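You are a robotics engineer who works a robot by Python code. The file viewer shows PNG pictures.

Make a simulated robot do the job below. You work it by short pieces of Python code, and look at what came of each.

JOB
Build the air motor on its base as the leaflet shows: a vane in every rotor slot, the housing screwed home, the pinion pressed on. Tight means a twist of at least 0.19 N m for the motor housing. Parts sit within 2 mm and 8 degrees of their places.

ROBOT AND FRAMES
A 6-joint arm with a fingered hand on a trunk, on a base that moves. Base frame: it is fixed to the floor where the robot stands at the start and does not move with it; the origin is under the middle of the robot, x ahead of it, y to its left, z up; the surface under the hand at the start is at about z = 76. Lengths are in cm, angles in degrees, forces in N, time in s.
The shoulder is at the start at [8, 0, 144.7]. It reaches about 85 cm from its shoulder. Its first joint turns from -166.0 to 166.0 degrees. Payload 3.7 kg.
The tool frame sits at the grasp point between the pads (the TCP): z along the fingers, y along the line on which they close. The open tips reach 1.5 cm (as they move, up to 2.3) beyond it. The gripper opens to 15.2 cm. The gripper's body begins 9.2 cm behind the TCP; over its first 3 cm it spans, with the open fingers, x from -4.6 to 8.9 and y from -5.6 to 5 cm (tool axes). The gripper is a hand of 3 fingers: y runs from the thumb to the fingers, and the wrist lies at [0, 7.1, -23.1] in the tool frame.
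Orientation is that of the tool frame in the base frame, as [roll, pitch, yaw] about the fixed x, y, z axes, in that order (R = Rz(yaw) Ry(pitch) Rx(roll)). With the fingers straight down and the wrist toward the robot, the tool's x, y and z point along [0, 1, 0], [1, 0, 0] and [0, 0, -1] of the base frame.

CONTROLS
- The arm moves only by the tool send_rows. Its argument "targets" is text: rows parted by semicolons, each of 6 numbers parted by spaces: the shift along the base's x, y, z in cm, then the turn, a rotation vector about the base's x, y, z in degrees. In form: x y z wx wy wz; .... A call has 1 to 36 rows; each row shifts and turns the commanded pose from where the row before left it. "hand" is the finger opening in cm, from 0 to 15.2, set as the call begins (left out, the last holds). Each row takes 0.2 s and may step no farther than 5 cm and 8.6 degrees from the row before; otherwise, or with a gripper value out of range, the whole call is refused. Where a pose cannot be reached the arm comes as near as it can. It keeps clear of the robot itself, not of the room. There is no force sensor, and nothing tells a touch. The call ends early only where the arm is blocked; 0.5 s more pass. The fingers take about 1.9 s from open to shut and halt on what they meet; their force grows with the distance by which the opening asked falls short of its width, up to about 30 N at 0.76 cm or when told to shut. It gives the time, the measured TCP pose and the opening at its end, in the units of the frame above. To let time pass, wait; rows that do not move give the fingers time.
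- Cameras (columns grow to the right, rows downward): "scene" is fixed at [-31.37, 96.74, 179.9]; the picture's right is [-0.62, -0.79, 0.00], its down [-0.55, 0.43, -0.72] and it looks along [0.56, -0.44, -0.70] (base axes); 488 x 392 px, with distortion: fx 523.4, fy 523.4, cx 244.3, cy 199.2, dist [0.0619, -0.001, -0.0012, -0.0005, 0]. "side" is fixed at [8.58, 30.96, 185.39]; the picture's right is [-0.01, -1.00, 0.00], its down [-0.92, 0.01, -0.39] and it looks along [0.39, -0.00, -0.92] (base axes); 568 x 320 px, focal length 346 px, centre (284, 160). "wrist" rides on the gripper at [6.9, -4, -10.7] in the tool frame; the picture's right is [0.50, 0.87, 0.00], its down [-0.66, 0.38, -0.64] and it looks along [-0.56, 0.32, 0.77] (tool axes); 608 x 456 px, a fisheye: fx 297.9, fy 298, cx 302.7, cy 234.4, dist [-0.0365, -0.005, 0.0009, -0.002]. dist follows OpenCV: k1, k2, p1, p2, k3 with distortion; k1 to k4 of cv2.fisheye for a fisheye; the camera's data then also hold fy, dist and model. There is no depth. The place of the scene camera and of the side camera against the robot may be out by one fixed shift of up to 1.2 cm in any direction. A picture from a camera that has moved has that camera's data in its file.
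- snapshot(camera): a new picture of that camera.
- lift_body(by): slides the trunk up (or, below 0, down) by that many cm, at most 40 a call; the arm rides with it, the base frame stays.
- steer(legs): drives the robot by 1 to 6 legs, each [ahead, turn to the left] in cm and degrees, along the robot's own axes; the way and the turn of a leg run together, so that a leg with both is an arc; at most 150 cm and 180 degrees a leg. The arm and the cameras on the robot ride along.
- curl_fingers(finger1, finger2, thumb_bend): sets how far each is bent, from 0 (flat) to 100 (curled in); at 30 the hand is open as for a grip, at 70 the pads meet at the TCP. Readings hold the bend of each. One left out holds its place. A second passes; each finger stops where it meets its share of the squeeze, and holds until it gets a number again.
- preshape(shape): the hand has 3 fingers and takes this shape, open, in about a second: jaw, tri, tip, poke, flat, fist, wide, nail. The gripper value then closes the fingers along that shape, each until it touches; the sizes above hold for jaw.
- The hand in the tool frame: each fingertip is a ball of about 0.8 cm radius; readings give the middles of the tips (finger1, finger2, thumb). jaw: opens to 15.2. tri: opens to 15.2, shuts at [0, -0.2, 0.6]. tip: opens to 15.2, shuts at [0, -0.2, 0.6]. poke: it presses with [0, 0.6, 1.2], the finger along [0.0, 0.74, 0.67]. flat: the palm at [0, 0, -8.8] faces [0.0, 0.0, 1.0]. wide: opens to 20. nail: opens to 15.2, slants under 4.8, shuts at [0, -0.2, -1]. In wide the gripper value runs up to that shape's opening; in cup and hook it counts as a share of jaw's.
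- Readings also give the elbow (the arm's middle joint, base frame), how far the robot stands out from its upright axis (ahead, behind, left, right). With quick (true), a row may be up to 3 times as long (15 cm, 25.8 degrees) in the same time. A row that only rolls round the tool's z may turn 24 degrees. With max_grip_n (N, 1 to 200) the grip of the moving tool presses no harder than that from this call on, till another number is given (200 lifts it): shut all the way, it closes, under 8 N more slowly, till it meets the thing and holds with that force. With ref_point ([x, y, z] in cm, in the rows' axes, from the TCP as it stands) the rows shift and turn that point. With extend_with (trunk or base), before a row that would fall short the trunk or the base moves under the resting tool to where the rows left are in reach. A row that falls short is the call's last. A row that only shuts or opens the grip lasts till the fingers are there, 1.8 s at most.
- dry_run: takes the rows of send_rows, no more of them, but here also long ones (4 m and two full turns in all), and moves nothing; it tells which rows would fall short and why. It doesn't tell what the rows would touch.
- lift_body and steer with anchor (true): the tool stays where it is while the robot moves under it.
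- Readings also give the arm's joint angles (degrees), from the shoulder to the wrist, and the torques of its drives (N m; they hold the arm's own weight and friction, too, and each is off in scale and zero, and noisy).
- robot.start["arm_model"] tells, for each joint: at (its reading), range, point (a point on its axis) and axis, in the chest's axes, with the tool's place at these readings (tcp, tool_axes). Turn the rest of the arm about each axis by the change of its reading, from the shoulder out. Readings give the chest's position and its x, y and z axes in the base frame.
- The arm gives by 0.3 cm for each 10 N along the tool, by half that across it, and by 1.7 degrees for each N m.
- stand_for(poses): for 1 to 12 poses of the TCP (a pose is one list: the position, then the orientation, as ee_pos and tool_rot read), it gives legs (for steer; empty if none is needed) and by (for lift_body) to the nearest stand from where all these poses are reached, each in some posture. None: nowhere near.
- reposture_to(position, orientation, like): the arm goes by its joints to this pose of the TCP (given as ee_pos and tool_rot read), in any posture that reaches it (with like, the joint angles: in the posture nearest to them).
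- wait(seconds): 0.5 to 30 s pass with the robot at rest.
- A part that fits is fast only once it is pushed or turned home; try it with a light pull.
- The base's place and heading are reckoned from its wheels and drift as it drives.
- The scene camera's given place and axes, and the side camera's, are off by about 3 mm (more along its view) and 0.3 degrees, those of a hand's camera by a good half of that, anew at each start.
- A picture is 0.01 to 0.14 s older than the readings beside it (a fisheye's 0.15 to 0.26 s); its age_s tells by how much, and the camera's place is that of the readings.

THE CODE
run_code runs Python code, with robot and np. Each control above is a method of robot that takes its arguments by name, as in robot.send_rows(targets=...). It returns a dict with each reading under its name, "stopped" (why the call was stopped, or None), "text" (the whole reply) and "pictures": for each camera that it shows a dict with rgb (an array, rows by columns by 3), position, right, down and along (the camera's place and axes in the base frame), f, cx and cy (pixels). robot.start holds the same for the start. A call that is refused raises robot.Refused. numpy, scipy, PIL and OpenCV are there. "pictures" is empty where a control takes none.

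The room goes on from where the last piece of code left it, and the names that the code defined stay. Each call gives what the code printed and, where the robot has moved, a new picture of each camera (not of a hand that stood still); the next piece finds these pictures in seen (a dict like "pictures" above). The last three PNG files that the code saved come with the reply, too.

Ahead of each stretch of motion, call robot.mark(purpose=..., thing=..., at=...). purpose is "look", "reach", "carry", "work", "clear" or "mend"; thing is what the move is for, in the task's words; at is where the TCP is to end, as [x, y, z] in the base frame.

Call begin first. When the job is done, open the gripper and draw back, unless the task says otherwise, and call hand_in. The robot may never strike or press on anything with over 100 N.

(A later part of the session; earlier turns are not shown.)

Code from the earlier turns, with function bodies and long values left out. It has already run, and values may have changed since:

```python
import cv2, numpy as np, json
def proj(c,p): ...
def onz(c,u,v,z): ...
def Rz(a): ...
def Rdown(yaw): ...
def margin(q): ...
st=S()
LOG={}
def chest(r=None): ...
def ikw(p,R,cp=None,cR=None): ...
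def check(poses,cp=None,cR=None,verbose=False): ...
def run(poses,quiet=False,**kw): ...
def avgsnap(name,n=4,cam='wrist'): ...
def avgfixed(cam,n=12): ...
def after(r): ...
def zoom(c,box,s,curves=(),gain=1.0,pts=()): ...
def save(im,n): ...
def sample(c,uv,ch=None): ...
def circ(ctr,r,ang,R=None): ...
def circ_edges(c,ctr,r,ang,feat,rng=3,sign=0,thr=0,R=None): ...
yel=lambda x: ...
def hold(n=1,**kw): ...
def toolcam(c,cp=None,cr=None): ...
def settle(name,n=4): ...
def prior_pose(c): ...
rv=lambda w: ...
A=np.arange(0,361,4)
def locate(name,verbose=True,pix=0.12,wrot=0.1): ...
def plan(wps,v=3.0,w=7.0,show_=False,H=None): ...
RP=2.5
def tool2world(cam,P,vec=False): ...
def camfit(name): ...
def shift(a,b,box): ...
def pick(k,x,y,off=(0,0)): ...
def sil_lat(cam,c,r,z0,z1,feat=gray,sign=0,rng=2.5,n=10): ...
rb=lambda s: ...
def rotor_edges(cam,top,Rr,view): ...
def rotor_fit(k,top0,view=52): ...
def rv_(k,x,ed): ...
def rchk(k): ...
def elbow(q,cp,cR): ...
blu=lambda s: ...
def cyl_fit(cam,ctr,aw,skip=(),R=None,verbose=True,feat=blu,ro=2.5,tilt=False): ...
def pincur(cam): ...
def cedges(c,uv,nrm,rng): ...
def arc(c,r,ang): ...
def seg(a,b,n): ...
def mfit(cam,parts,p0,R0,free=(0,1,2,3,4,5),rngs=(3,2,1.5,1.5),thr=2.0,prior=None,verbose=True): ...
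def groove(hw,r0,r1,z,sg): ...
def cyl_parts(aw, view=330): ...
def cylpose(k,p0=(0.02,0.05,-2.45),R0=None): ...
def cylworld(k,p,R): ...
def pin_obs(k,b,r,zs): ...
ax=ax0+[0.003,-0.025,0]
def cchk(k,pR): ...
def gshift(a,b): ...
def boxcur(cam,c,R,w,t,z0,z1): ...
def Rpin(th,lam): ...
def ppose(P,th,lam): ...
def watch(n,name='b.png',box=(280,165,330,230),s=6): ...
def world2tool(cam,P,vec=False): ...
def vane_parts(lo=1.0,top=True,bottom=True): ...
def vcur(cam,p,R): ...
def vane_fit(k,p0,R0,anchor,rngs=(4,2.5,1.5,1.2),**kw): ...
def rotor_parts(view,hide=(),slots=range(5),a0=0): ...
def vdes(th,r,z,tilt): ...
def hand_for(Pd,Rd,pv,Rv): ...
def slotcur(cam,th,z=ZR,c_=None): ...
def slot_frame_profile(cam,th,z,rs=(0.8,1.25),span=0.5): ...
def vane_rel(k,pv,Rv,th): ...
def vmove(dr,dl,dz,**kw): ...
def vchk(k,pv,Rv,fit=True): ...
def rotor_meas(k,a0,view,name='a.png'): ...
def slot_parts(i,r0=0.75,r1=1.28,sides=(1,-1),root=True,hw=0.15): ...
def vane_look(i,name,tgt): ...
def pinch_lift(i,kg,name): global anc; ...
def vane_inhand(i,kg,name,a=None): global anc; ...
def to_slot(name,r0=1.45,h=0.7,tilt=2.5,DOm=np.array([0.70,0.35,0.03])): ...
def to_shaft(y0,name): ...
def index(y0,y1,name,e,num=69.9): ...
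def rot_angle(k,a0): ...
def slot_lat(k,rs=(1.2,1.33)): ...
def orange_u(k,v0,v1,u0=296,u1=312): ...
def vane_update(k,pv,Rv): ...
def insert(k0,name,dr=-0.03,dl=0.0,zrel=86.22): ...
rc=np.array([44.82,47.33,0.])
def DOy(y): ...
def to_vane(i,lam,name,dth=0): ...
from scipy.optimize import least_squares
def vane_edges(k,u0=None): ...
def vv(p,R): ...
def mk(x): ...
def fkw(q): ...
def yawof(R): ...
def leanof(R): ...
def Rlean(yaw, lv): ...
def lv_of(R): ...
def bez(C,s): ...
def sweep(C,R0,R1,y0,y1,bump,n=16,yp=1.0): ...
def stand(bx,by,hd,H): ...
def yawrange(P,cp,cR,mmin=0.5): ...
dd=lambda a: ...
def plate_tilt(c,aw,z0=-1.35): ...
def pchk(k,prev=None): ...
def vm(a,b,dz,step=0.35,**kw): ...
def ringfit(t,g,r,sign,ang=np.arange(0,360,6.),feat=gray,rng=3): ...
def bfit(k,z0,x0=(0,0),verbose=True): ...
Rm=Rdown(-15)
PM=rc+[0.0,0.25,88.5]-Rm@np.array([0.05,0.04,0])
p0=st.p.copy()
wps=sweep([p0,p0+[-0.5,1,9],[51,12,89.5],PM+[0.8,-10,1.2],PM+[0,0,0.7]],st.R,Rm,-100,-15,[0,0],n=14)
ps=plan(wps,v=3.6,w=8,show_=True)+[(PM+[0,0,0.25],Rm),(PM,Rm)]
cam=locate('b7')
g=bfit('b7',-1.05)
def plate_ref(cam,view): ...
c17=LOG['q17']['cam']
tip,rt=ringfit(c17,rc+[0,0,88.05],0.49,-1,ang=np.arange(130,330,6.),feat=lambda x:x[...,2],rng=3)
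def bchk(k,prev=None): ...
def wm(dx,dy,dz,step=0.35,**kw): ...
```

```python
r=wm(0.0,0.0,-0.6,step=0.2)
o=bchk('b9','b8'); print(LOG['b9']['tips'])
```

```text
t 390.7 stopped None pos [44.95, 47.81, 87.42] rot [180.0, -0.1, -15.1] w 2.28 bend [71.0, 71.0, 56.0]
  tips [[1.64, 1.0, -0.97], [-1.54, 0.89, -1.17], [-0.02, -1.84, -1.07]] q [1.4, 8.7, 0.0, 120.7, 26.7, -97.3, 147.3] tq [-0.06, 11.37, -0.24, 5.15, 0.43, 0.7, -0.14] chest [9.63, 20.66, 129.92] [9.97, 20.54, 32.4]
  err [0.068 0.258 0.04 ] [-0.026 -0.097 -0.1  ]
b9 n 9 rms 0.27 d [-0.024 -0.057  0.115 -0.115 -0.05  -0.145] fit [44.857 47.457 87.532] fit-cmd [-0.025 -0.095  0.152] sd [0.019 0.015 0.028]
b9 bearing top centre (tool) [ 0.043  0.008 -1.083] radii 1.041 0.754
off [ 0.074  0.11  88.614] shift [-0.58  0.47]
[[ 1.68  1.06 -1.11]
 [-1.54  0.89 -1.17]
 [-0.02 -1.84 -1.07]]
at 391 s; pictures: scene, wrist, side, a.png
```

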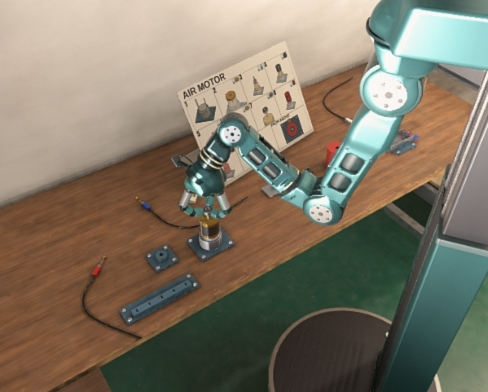

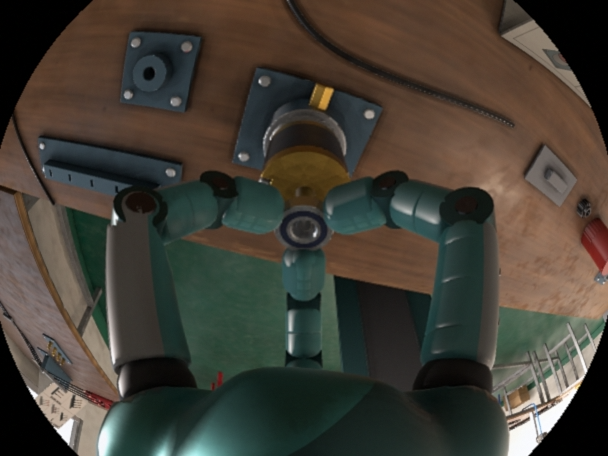

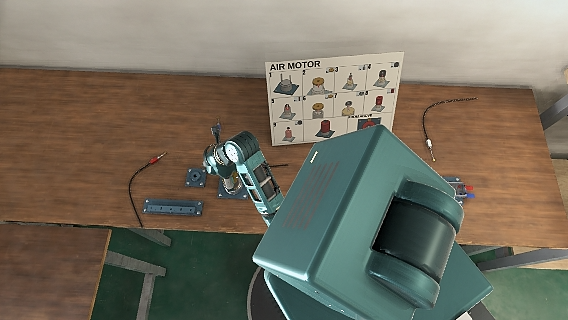

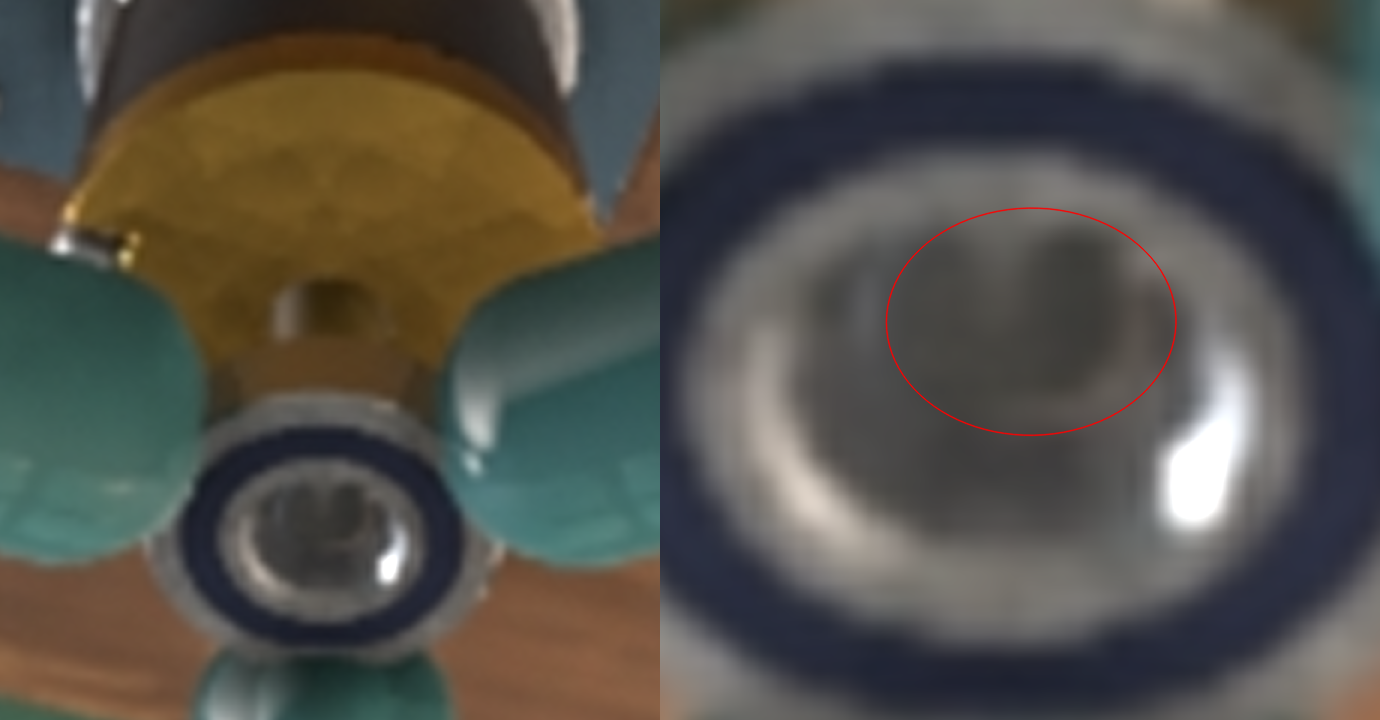

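```python
r=wm(-0.04,-0.03,-0.8,step=0.27)
o=bchk('b10','b8'); print(LOG['b10']['tips'])
```

```text
t 392.3 stopped None pos [44.81, 47.74, 86.91] rot [180.0, 0.0, -15.1] w 2.33 bend [71.0, 71.0, 56.0]
  tips [[1.68, 1.06, -1.11], [-1.54, 0.89, -1.17], [-0.02, -1.84, -1.07]] q [1.4, 8.0, 0.0, 119.8, 26.6, -95.9, 146.5] tq [-0.09, 11.67, -0.34, 5.01, 0.42, 0.62, -0.14] chest [9.63, 20.66, 129.93] [9.97, 20.54, 32.4]
  err [-0.032  0.218  0.33 ] [ 0.   0.  -0.1]
b10 n 9 rms 0.23 d [ 0.029  0.007 -0.015 -0.106 -0.114 -0.095] fit [44.787 47.442 86.753] fit-cmd [-0.055 -0.079  0.173] sd [0.019 0.013 0.022]
b10 bearing top centre (tool) [ 0.037  0.025 -1.05 ] radii 1.045 0.75
off [-0.007  0.081 87.803] shift [-0.13  0.25]
[[ 1.68  1.06 -1.11]
 [-1.54  0.89 -1.17]
 [-0.02 -1.84 -1.07]]
at 393 s; pictures: scene, wrist, side, a.png
```

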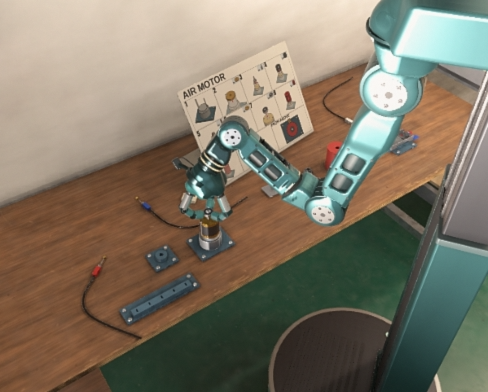

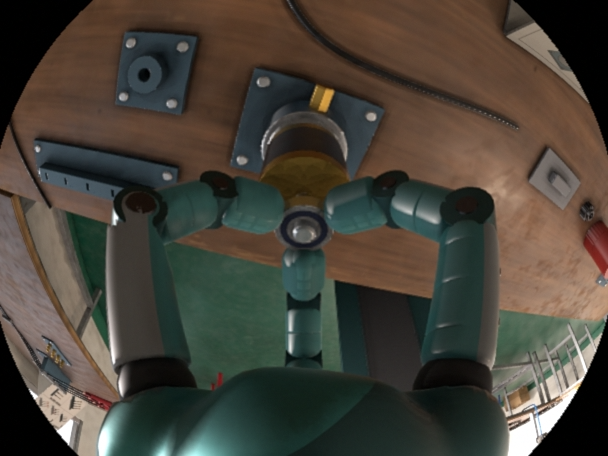

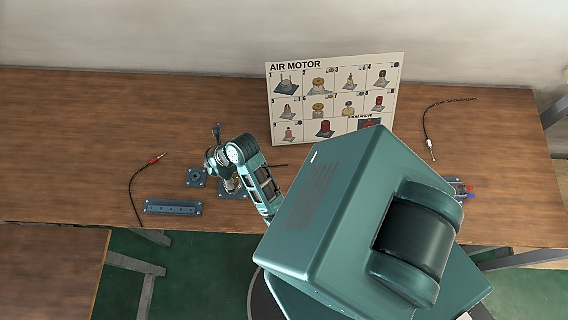

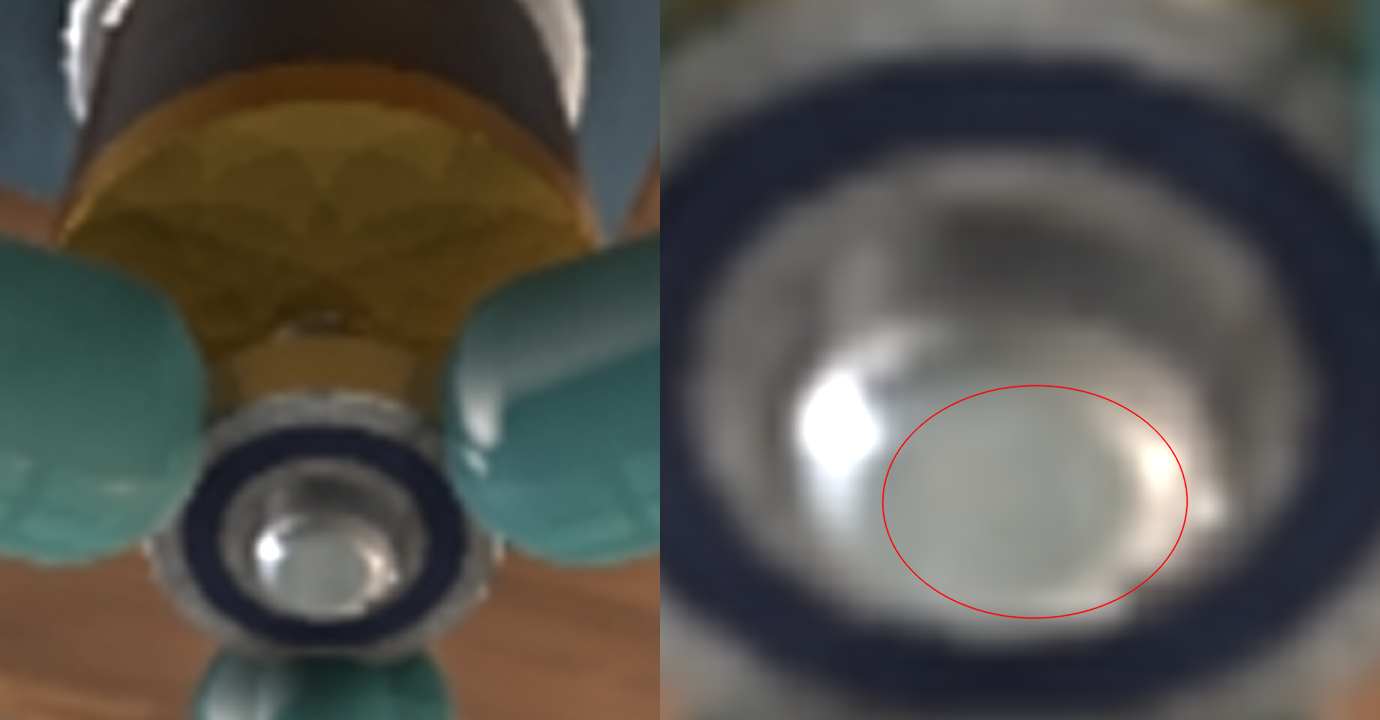

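```python
r=wm(0.0,-0.02,-1.42,step=0.3)
o=bchk('b11','b10'); print(LOG['b11']['tips'])
```

```text
t 394.3 stopped None pos [44.95, 47.7, 85.4] rot [-179.9, -0.1, -15.1] w 2.33 bend [71.0, 71.0, 56.0]
  tips [[1.68, 1.06, -1.11], [-1.54, 0.89, -1.17], [-0.02, -1.84, -1.07]] q [1.4, 6.7, 0.0, 118.0, 26.5, -93.1, 145.1] tq [0.11, 10.14, -0.26, 5.23, 0.49, 0.48, -0.1] chest [9.62, 20.65, 129.93] [9.97, 20.54, 32.4]
  err [0.108 0.198 0.24 ] [ 0.071 -0.123 -0.1  ]
b11 n 9 rms 0.28 d [-0.01  -0.078  0.018 -0.12  -0.141 -0.09 ] fit [44.78  47.412 85.349] fit-cmd [-0.062 -0.09   0.189] sd [0.019 0.012 0.023]
b11 bearing top centre (tool) [ 0.039  0.027 -1.059] radii 1.039 0.756
off [-0.012  0.048 86.408] shift [0.21 0.2 ]
[[ 1.68  1.06 -1.11]
 [-1.54  0.89 -1.17]
 [-0.02 -1.84 -1.07]]
at 395 s; pictures: scene, wrist, side, a.png
```

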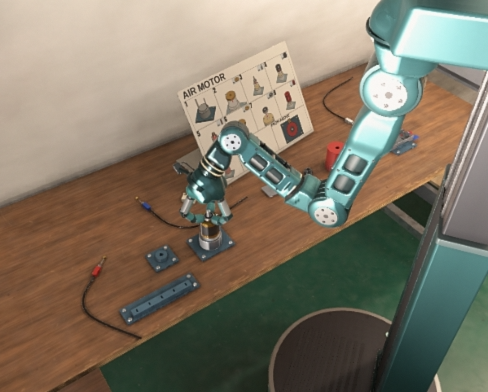

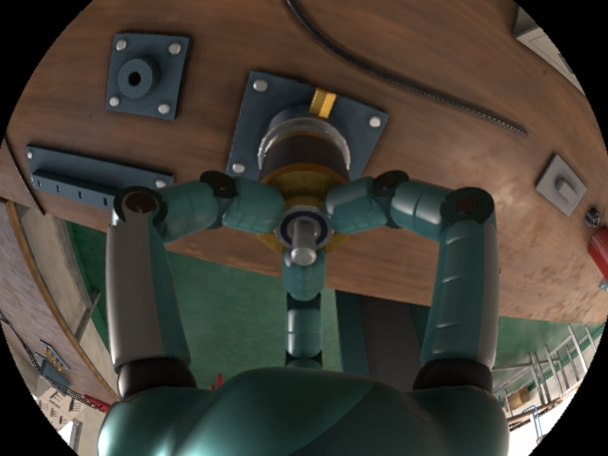

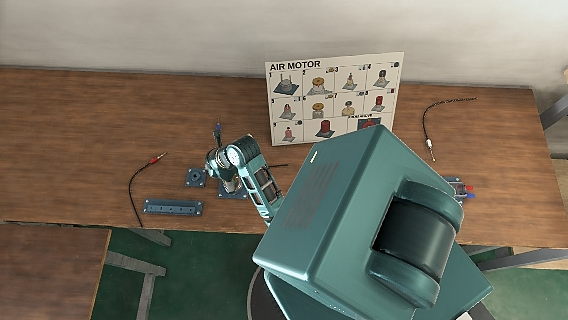

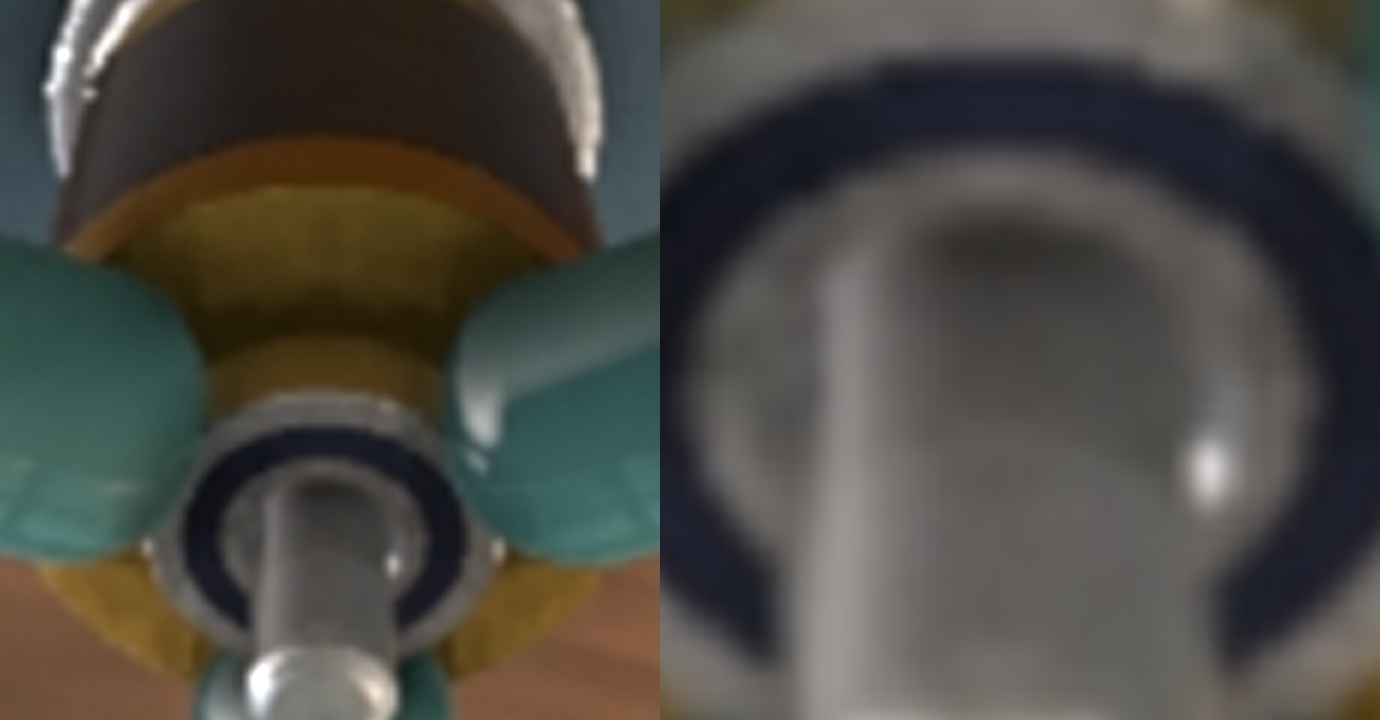

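```python
robot.mark(purpose='clear',thing='bearing',at=[44.8,47.4,90.5])
p0=st.p.copy()
r=run([(p0,st.R),(p0+[0,0,0.4],st.R),(p0+[0,0,1.6],st.R),(p0+[0,0,3.3],st.R),(p0+[0,0,4.8],st.R),(p0+[0,0,5.3],st.R)],hand=4.4,max_grip_n=200)
c=settle('b12'); cam=locate('b12')
u=proj(cam,rc+[0,0,85]); save(zoom(cam,(int(u[0])-60,int(u[1])-65,int(u[0])+60,int(u[1])+55),7,[proj(cam,circ(ax+[0,0,85.53],2.5,A)),proj(cam,circ(rc+[0,0,86.33],1.044,A)),proj(cam,circ(rc+[0,0,85.53],1.3,np.arange(-70,100,5)))],1.3),'a.png')
cs=avgfixed('scene',10); cd=avgfixed('side',10)
PH=np.array([47.2,0.0,0])
ims=[]
for cf,s in ((cs,14),(cd,14)):
    u=proj(cf,PH+[0,0,80]); ims.append(zoom(cf,(int(u[0])-28,int(u[1])-28,int(u[0])+28,int(u[1])+28),s,[proj(cf,circ(PH+[0,0,z],2.9,A)) for z in (76.04,83)],1.2))
save(np.hstack(ims),'b.png')
```

```text
t 397.2 stopped None pos [44.88, 47.51, 90.8] rot [-179.9, -0.1, -15.1] w 4.66 bend [63.0, 63.0, 49.0]
  tips [[2.64, 1.52, -1.06], [-2.59, 1.64, -0.93], [0.08, -2.98, -1.03]] q [1.7, 11.5, 0.0, 125.0, 27.4, -103.6, 150.3] tq [0.53, 12.1, -0.24, 4.54, 0.49, 0.47, -0.06] chest [9.64, 20.66, 129.92] [9.97, 20.54, 32.4]
  err [0.038 0.008 0.34 ] [ 0.071 -0.123 -0.1  ]
b12 n 9 rms 0.27 d [-0.075 -0.044 -0.023 -0.092 -0.078 -0.155] fit [44.701 47.212 90.606] fit-cmd [-0.141 -0.289  0.146] sd [0.026 0.017 0.031]
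at 398 s; pictures: scene, wrist, side, a.png, b.png
```

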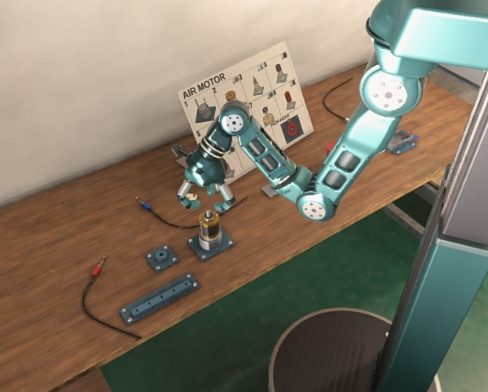

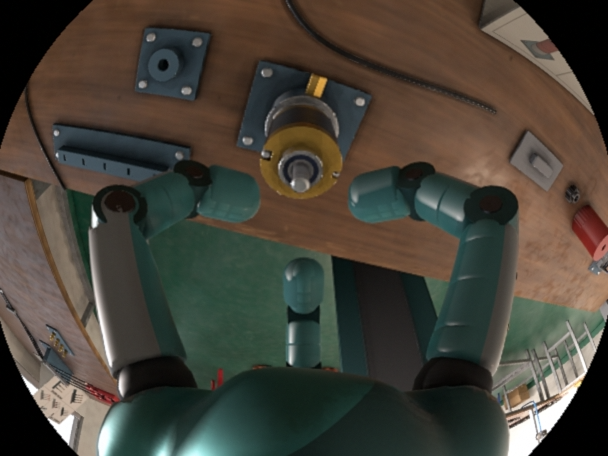

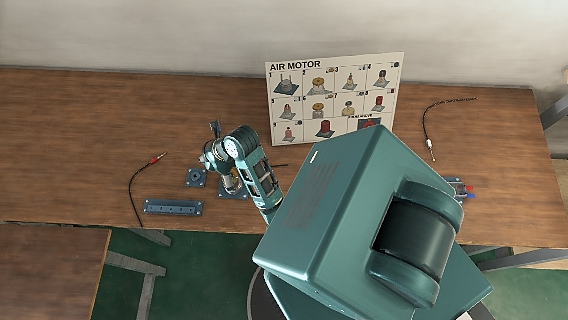

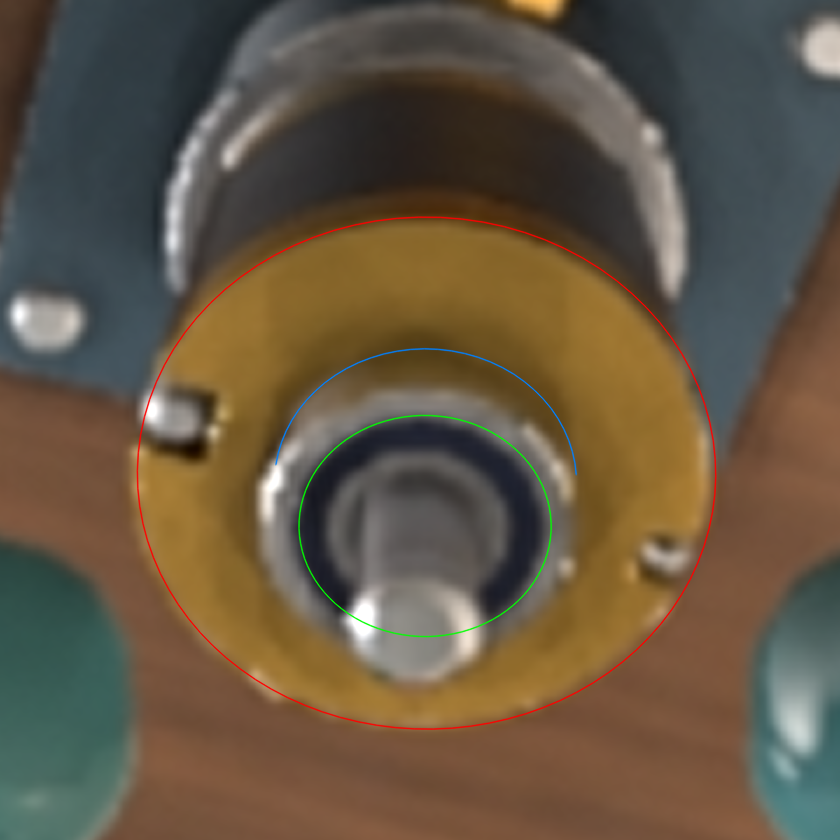

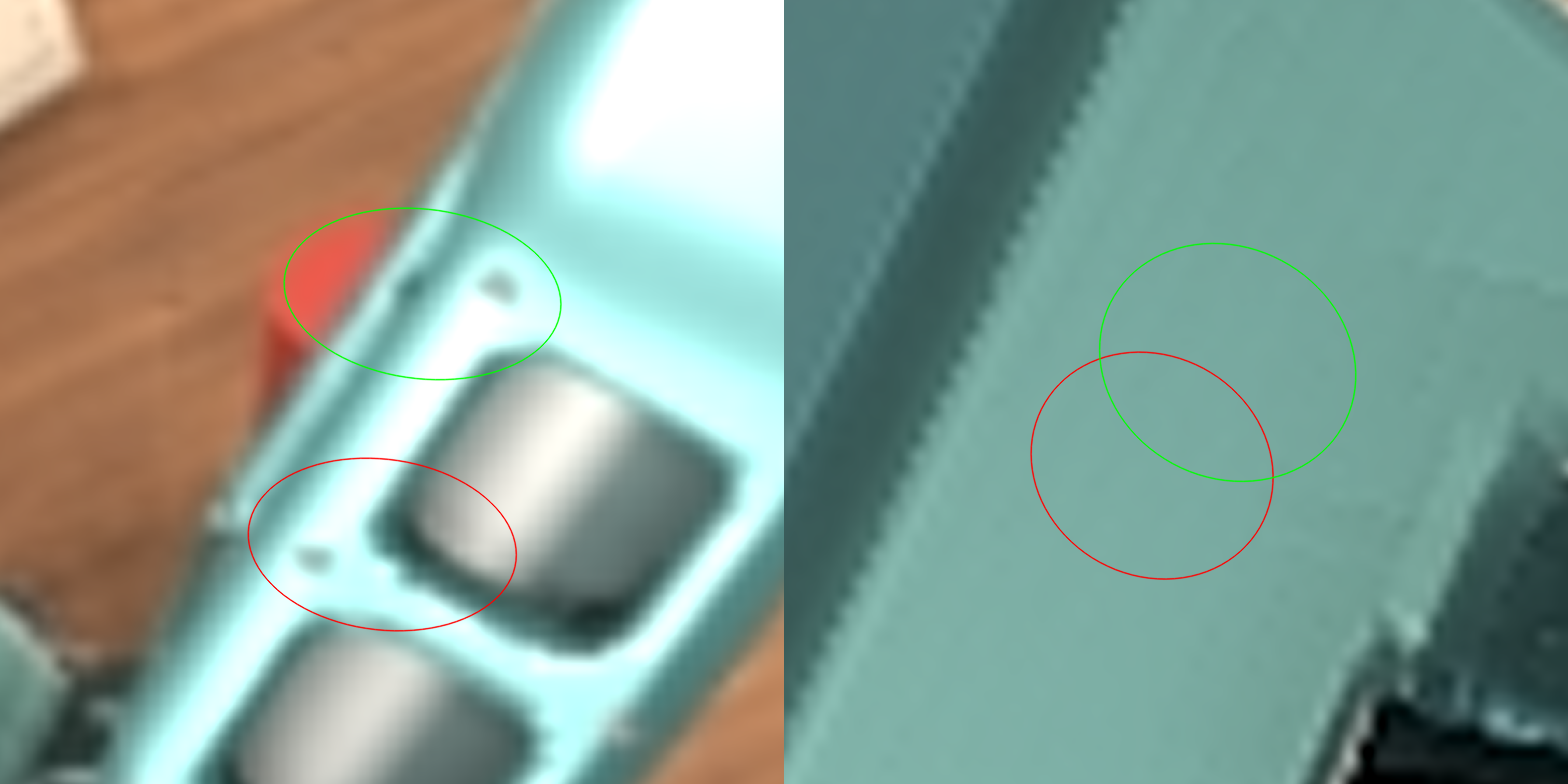

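```python
cq=camfit('q2')
red=lambda x:(x[...,0]-1.5*x[...,1])
for r_,h_ in ((3.05,83.2),):
    save(zoom(cq,(90,95,200,205),8,[proj(cq,circ(PH+[0,0,z],r_,A)) for z in (76.04,h_)]+[proj(cq,circ(PH+[0,0,h_],0.6,A))],1.2),'a.png')
cp,cR=chest()
for y in (-120,-110,-100,-90,-80,-70,-60):
    print(y,[round(margin(ikw(np.array([47.3,0.3,z]),Rdown(y)))) for z in (80,86,89)])
cp2=cp.copy(); cp2[2]=147.6
for y in (-100,-80,-60,-40,-20,0,20,40,50,60):
    print(y,'housing',round(margin(ikw(np.array([47.3,0.3,97.5]),Rdown(y),cp2,cR))),'motor',[round(margin(ikw(np.array([44.85,47.55,z]),Rdown(y),cp2,cR))) for z in (93.5,88,84.5)])
```

```text
-120 [2, 1, 0]
-110 [13, 10, 9]
-100 [24, 20, 17]
-90 [33, 22, 16]
-80 [28, 18, 12]
-70 [23, 13, 8]
-60 [17, 8, 4]
-100 housing 24 motor [34, 44, 50]
-80 housing 28 motor [28, 33, 37]
-60 housing 18 motor [3, 5, 7]
-40 housing 7 motor [7, 10, 12]
-20 housing -4 motor [31, 37, 41]
0 housing -13 motor [32, 42, 48]
20 housing -20 motor [20, 29, 36]
40 housing -23 motor [9, 18, 25]
50 housing -24 motor [3, 13, 20]
60 housing -24 motor [-2, 8, 16]
at 398 s; pictures: a.png
```

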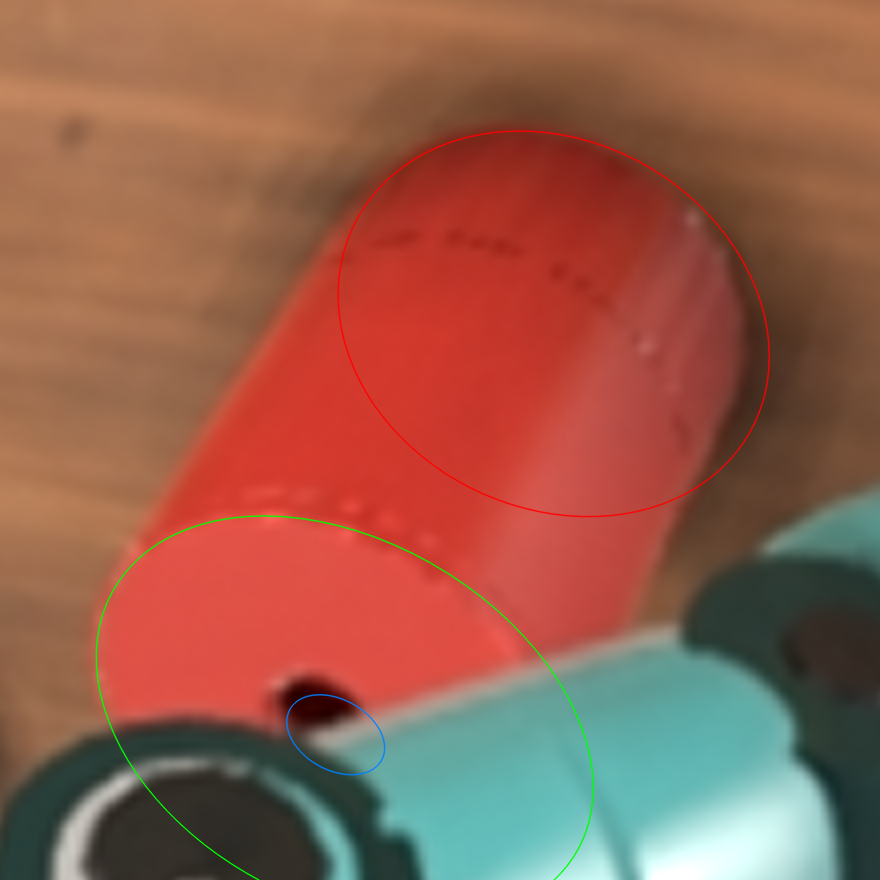

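```python
robot.mark(purpose='reach',thing='motor housing',at=[47.2,0.1,80.2])
r=robot.preshape(shape='tri'); after(r)
p0=st.p.copy(); PHc=np.array([47.2,0.0,85.3]); Rh=Rdown(-95)
wps=sweep([p0,p0+[1,-12,0],[48,8,89.5],PHc+[0,0,1.2]],st.R,Rh,-15,-95,[0,0],n=12)
ps=plan(wps,v=4.2,w=8)+[(PHc+[0,0,0.4],Rh),(PHc,Rh)]
assert check(ps)>1
r=run(ps,hand=8.0)
c=settle('m1_'); t=toolcam(c); print(prior_pose(c)[0])
zt=prior_pose(c)[0][2]-82.95
g=np.array([0,0,zt]); save(zoom(t,(220,90,390,260),5.5,[proj(t,circ(g,2.95,A)),proj(t,circ(g+[0,0,6.9],2.95,A))],1.2),'a.png')
```

```text
t 398.6 stopped None pos [44.89, 47.51, 90.77] rot [180.0, -0.1, -15.1] w 14.62 bend [31.0, 31.0, 32.0]
  tips [[7.19, 4.1, 0.71], [-7.15, 4.09, 0.73], [0.01, -8.2, 0.72]] q [1.6, 11.5, 0.0, 124.9, 27.4, -103.6, 150.3] tq [0.23, 11.45, -0.32, 4.6, 0.39, 0.54, -0.1] chest [9.63, 20.66, 129.93] [9.97, 20.54, 32.4]
rows 13 min margin 8.9 at 5 max joint step 8.4 last q [ 77.98   12.148   0.    113.073  24.777 -92.479 147.824]
t 402.0 stopped None pos [47.34, 0.34, 85.38] rot [179.8, -0.2, -94.8] w 8.0 bend [49.0, 49.0, 49.0]
  tips [[4.21, 2.42, 0.6], [-4.28, 2.38, 0.6], [0.01, -4.79, 0.58]] q [77.3, 11.2, 0.0, 112.2, 24.2, -90.6, 147.3] tq [0.21, 11.44, -0.39, 5.21, 0.48, 0.66, -0.14] chest [9.65, 20.63, 129.93] [9.97, 20.54, 32.4]
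  err [0.14 0.34 0.08] [-0.182  0.216  0.2  ]
[47.377  0.374 85.465]
at 403 s; pictures: scene, wrist, side, a.png
```

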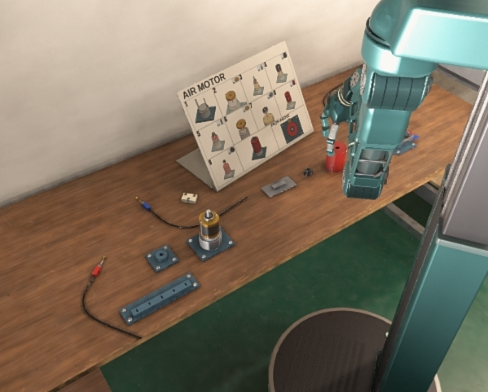

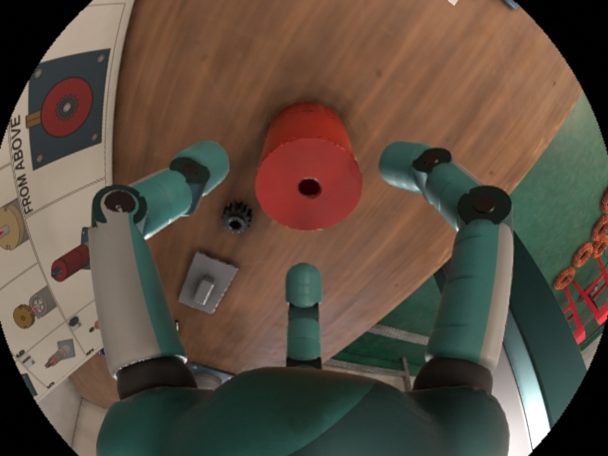

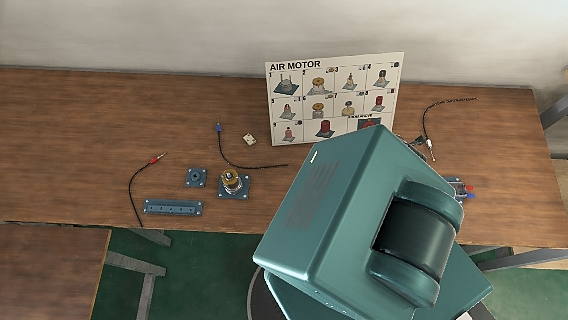

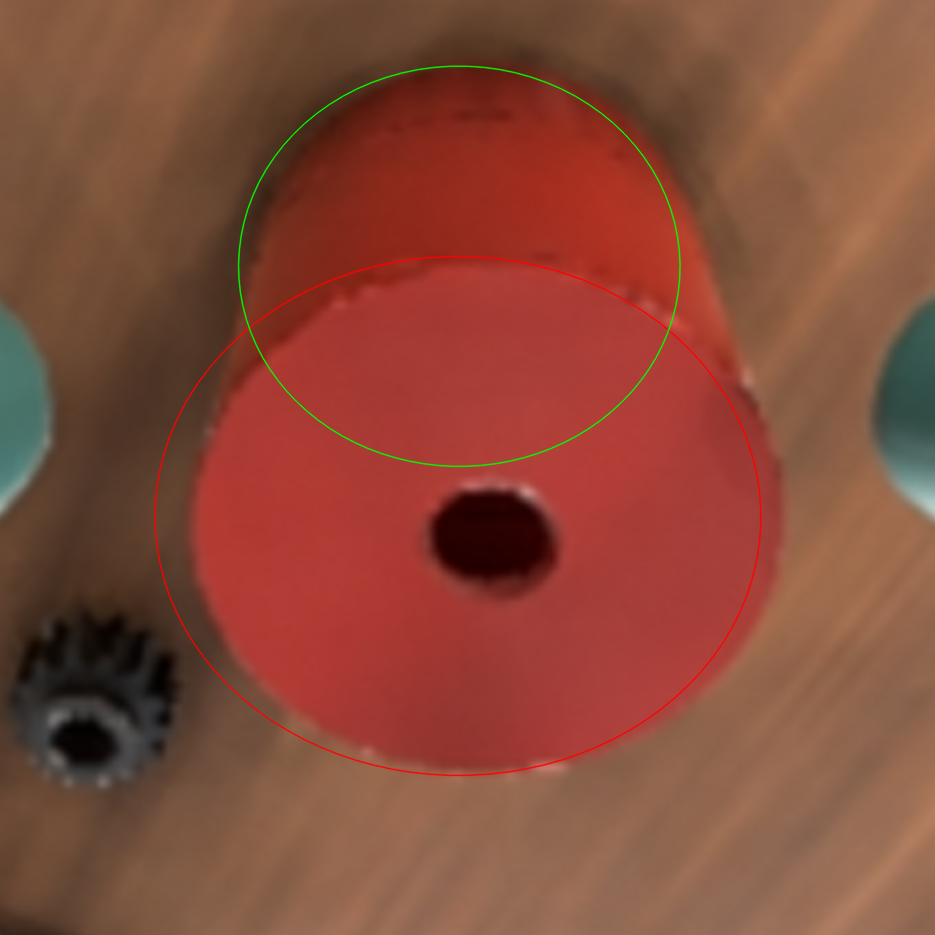

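```python
c=avgsnap('m1_',8); t=toolcam(c)
redn=lambda x:(x[...,0]-x[...,1])/(x[...,0]+x[...,1]+10)*200
def hmodel(t,p,ab,r,h,hide=False):
    # p: top centre (tool), axis along +z (down); returns points and tangents of visible outline
    R=rv([ab[0],ab[1],0]); cl=R.T@(t['position']-p); az=np.degrees(np.arctan2(cl[1],cl[0])); s=np.degrees(np.arccos(r/np.hypot(*cl[:2])))
    P=[];T=[];K=[]
    def add(q,tg,k): P.append(p+R@np.array(q)); T.append(R@np.array(tg)); K.append(k)
    for a in np.arange(s+6,360-s-5,4)+az:
        ar=np.radians(a); add([r*np.cos(ar),r*np.sin(ar),0],[-np.sin(ar),np.cos(ar),0],0)
    for a in np.arange(-s+8,s-7,4)+az:
        ar=np.radians(a); add([r*np.cos(ar),r*np.sin(ar),h],[-np.sin(ar),np.cos(ar),0],1)
    for sg in (1,-1):
        ar=np.radians(az+sg*s)
        for z in np.arange(0.4,h-0.2,0.3): add([r*np.cos(ar),r*np.sin(ar),z],[0,0,-sg],2)
    return np.array(P),np.array(T),np.array(K)
def hedges(t,P,T,ctr,rng):
    uv=proj(t,P); tg=proj(t,P+0.01*T)-uv; n=np.stack([tg[:,1],-tg[:,0]],-1); n/=np.linalg.norm(n,axis=1,keepdims=True)
    n*=np.sign(((uv-ctr)*n).sum(1))[:,None]
    s=np.arange(-rng,rng+.01,0.1); im=sample(t,uv[:,None]+s[None,:,None]*n[:,None]); f=redn(im); d=-np.gradient(cv2.GaussianBlur(f.astype(np.float32),(9,1),2),axis=1)
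    i=d.argmax(1); ok=(i>1)&(i<len(s)-2)&(d.max(1)>0.6)
    # refuse points next to the (green) fingers
    ok&=(im[...,0]>im[...,1]).all(1)
    return uv+s[i][:,None]*n,n,ok
def hfit(t,p,ab,r,h,free,rngs=(5,2.5,2),verbose=True,zb=None):
    x=np.r_[p,ab,r,h].astype(float); free=list(free)
    for rng in rngs:
        P,T,K=hmodel(t,x[:3],x[3:5],x[5],x[6]); e,n,ok=hedges(t,P,T,proj(t,x[:3]+[0,0,1.5]),rng)
        R0=rv([x[3],x[4],0]); L=(P-x[:3])@R0/[x[5],x[5],x[6]]
        def f(y):
            z=x.copy(); z[free]=y
            if zb is not None: z[6]=zb-z[2]
            Q=z[:3]+(L*[z[5],z[5],z[6]])@rv([z[3],z[4],0]).T
            return ((proj(t,Q[ok])-e[ok])*n[ok]).sum(1)
        s=least_squares(f,x[free],loss='cauchy',f_scale=0.25); x[free]=s.x
        if zb is not None: x[6]=zb-x[2]
    if verbose: print('hfit',x,'n',[int(ok[K==k].sum()) for k in range(3)],'med',np.median(np.abs(s.fun)).round(3),'sd',np.sqrt(np.diag(np.linalg.pinv(s.jac.T@s.jac)))*0.25)
    return x,e[ok]
zb=prior_pose(c)[0][2]-76.0
x,e=hfit(t,[0.15,0.25,2.5],[0,0],2.9,6.95,(0,1,2,5),zb=zb)
g,rh=ringfit(t,x[:3],0.6,1,ang=np.arange(240,420,6.),feat=lambda x:x[...,0]); print('hole',g,rh)
save(zoom(t,(220,90,390,260),5.5,[proj(t,circ(x[:3],x[5],A)),proj(t,circ(x[:3]+[0,0,x[6]],x[5],A))],1.2,pts=[e]),'a.png')
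```

```text
hfit [0.163 0.214 2.524 0.    0.    2.918 6.942] n [53, 31, 44] med 0.28 sd [0.012 0.007 0.031 0.01 ]
hole [0.136 0.286 2.524] 0.59148087052145
at 403 s; pictures: a.png
```

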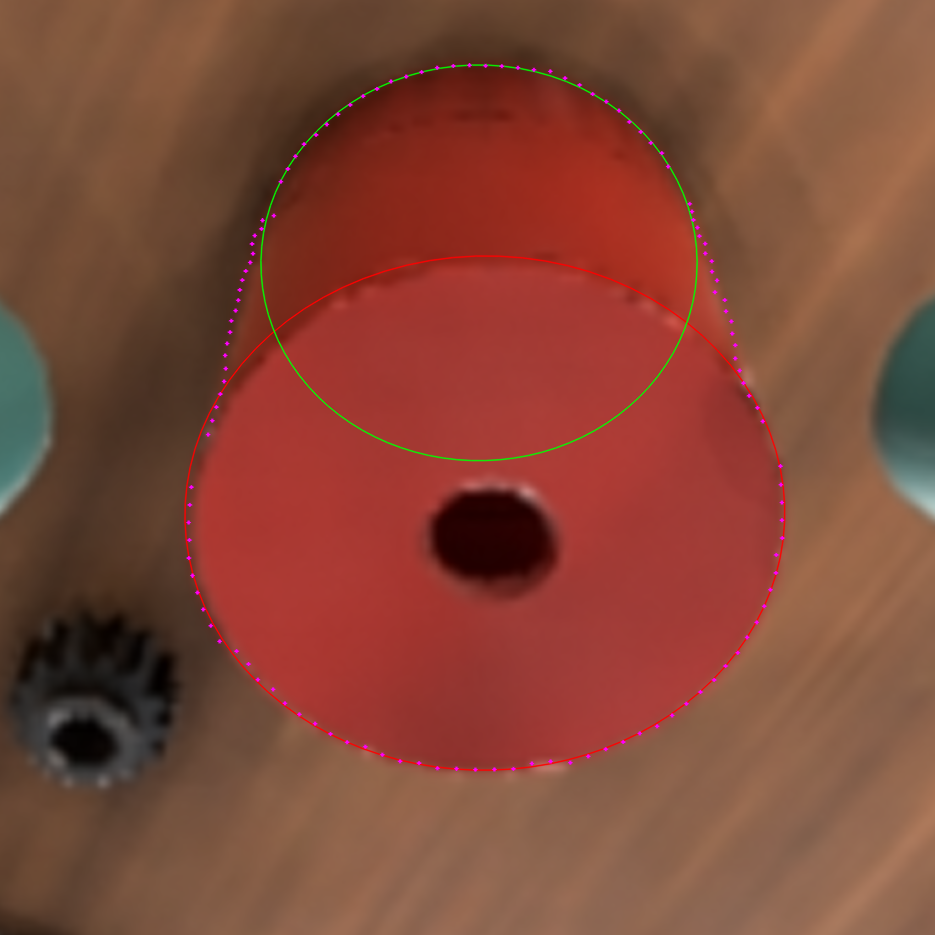

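```python
HR,HH=2.918,6.94
d=st.R@np.array([0.15,0.22,0]); p0=st.p.copy()
r=run([(p0+d*a+[0,0,-5.4*b],st.R) for a,b in ((0.6,0.12),(1,0.38),(1,0.65),(1,0.87),(1,0.97),(1,1))])
c=settle('m2_'); t=toolcam(c); x0_,e=hfit(t,[0,0,-2.9],[0,0],HR,HH,(0,1,2,3,4)); x1_,e=hfit(t,[0,0,-2.9],[0,0],HR,HH,(0,1,2))
a=zoom(t,(200,90,410,330),3.6,[proj(t,circ(x1_[:3],HR,A))],1.2,pts=[e])
if np.hypot(*x1_[:2])<0.25:
    r=hold(1,hand=0,max_grip_n=20)
    c=settle('m3_'); t=toolcam(c); x2_,e=hfit(t,x1_[:3],[0,0],HR,HH,(0,1,2,3,4)); print(c['tips'],st.r['gripper_width'])
    a=np.hstack([a,zoom(t,(200,90,410,330),3.6,[proj(t,circ(x2_[:3],HR,A))],1.2,pts=[e])])
save(a,'a.png')
```

```text
t 403.9 stopped None pos [46.95, 0.06, 80.24] rot [179.9, -0.2, -94.8] w 7.99 bend [49.0, 49.0, 49.0]
  tips [[4.21, 2.42, 0.6], [-4.28, 2.38, 0.6], [0.01, -4.79, 0.58]] q [78.0, 8.0, 0.0, 104.2, 24.9, -80.7, 142.1] tq [-0.04, 10.65, -0.3, 5.55, 0.51, 0.61, -0.15] chest [9.63, 20.65, 129.93] [9.97, 20.54, 32.4]
  err [-0.018  0.19   0.34 ] [-0.191  0.117  0.2  ]
hfit [-0.265  0.06  -2.84   0.991  2.092  2.918  6.94 ] n [52, 32, 43] med 0.293 sd [0.016 0.01  0.007 0.112 0.165]
hfit [-0.05  -0.068 -2.909  0.     0.     2.918  6.94 ] n [52, 31, 34] med 0.405 sd [0.006 0.005 0.007]
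t 406.4 stopped None pos [46.95, 0.07, 80.22] rot [179.9, -0.2, -94.8] w 5.31 bend [57.0, 57.0, 56.0]
  tips [[3.0, 1.63, 0.51], [-2.99, 1.69, 0.47], [0.03, -3.3, 0.5]] q [78.0, 8.0, 0.0, 104.2, 24.9, -80.7, 142.0] tq [0.04, 11.96, -0.37, 5.8, 0.57, 0.62, -0.12] chest [9.63, 20.65, 129.92] [9.97, 20.54, 32.4]
  err [-0.018  0.2    0.32 ] [-0.191  0.117  0.2  ]
hfit [-0.153  0.194 -2.933  0.151  1.468  2.918  6.94 ] n [46, 31, 20] med 0.32 sd [0.022 0.019 0.012 0.188 0.2  ]
[[ 3.    1.63  0.51]
 [-2.99  1.69  0.47]
 [ 0.03 -3.3   0.5 ]] 5.31
at 407 s; pictures: scene, wrist, side, a.png
```

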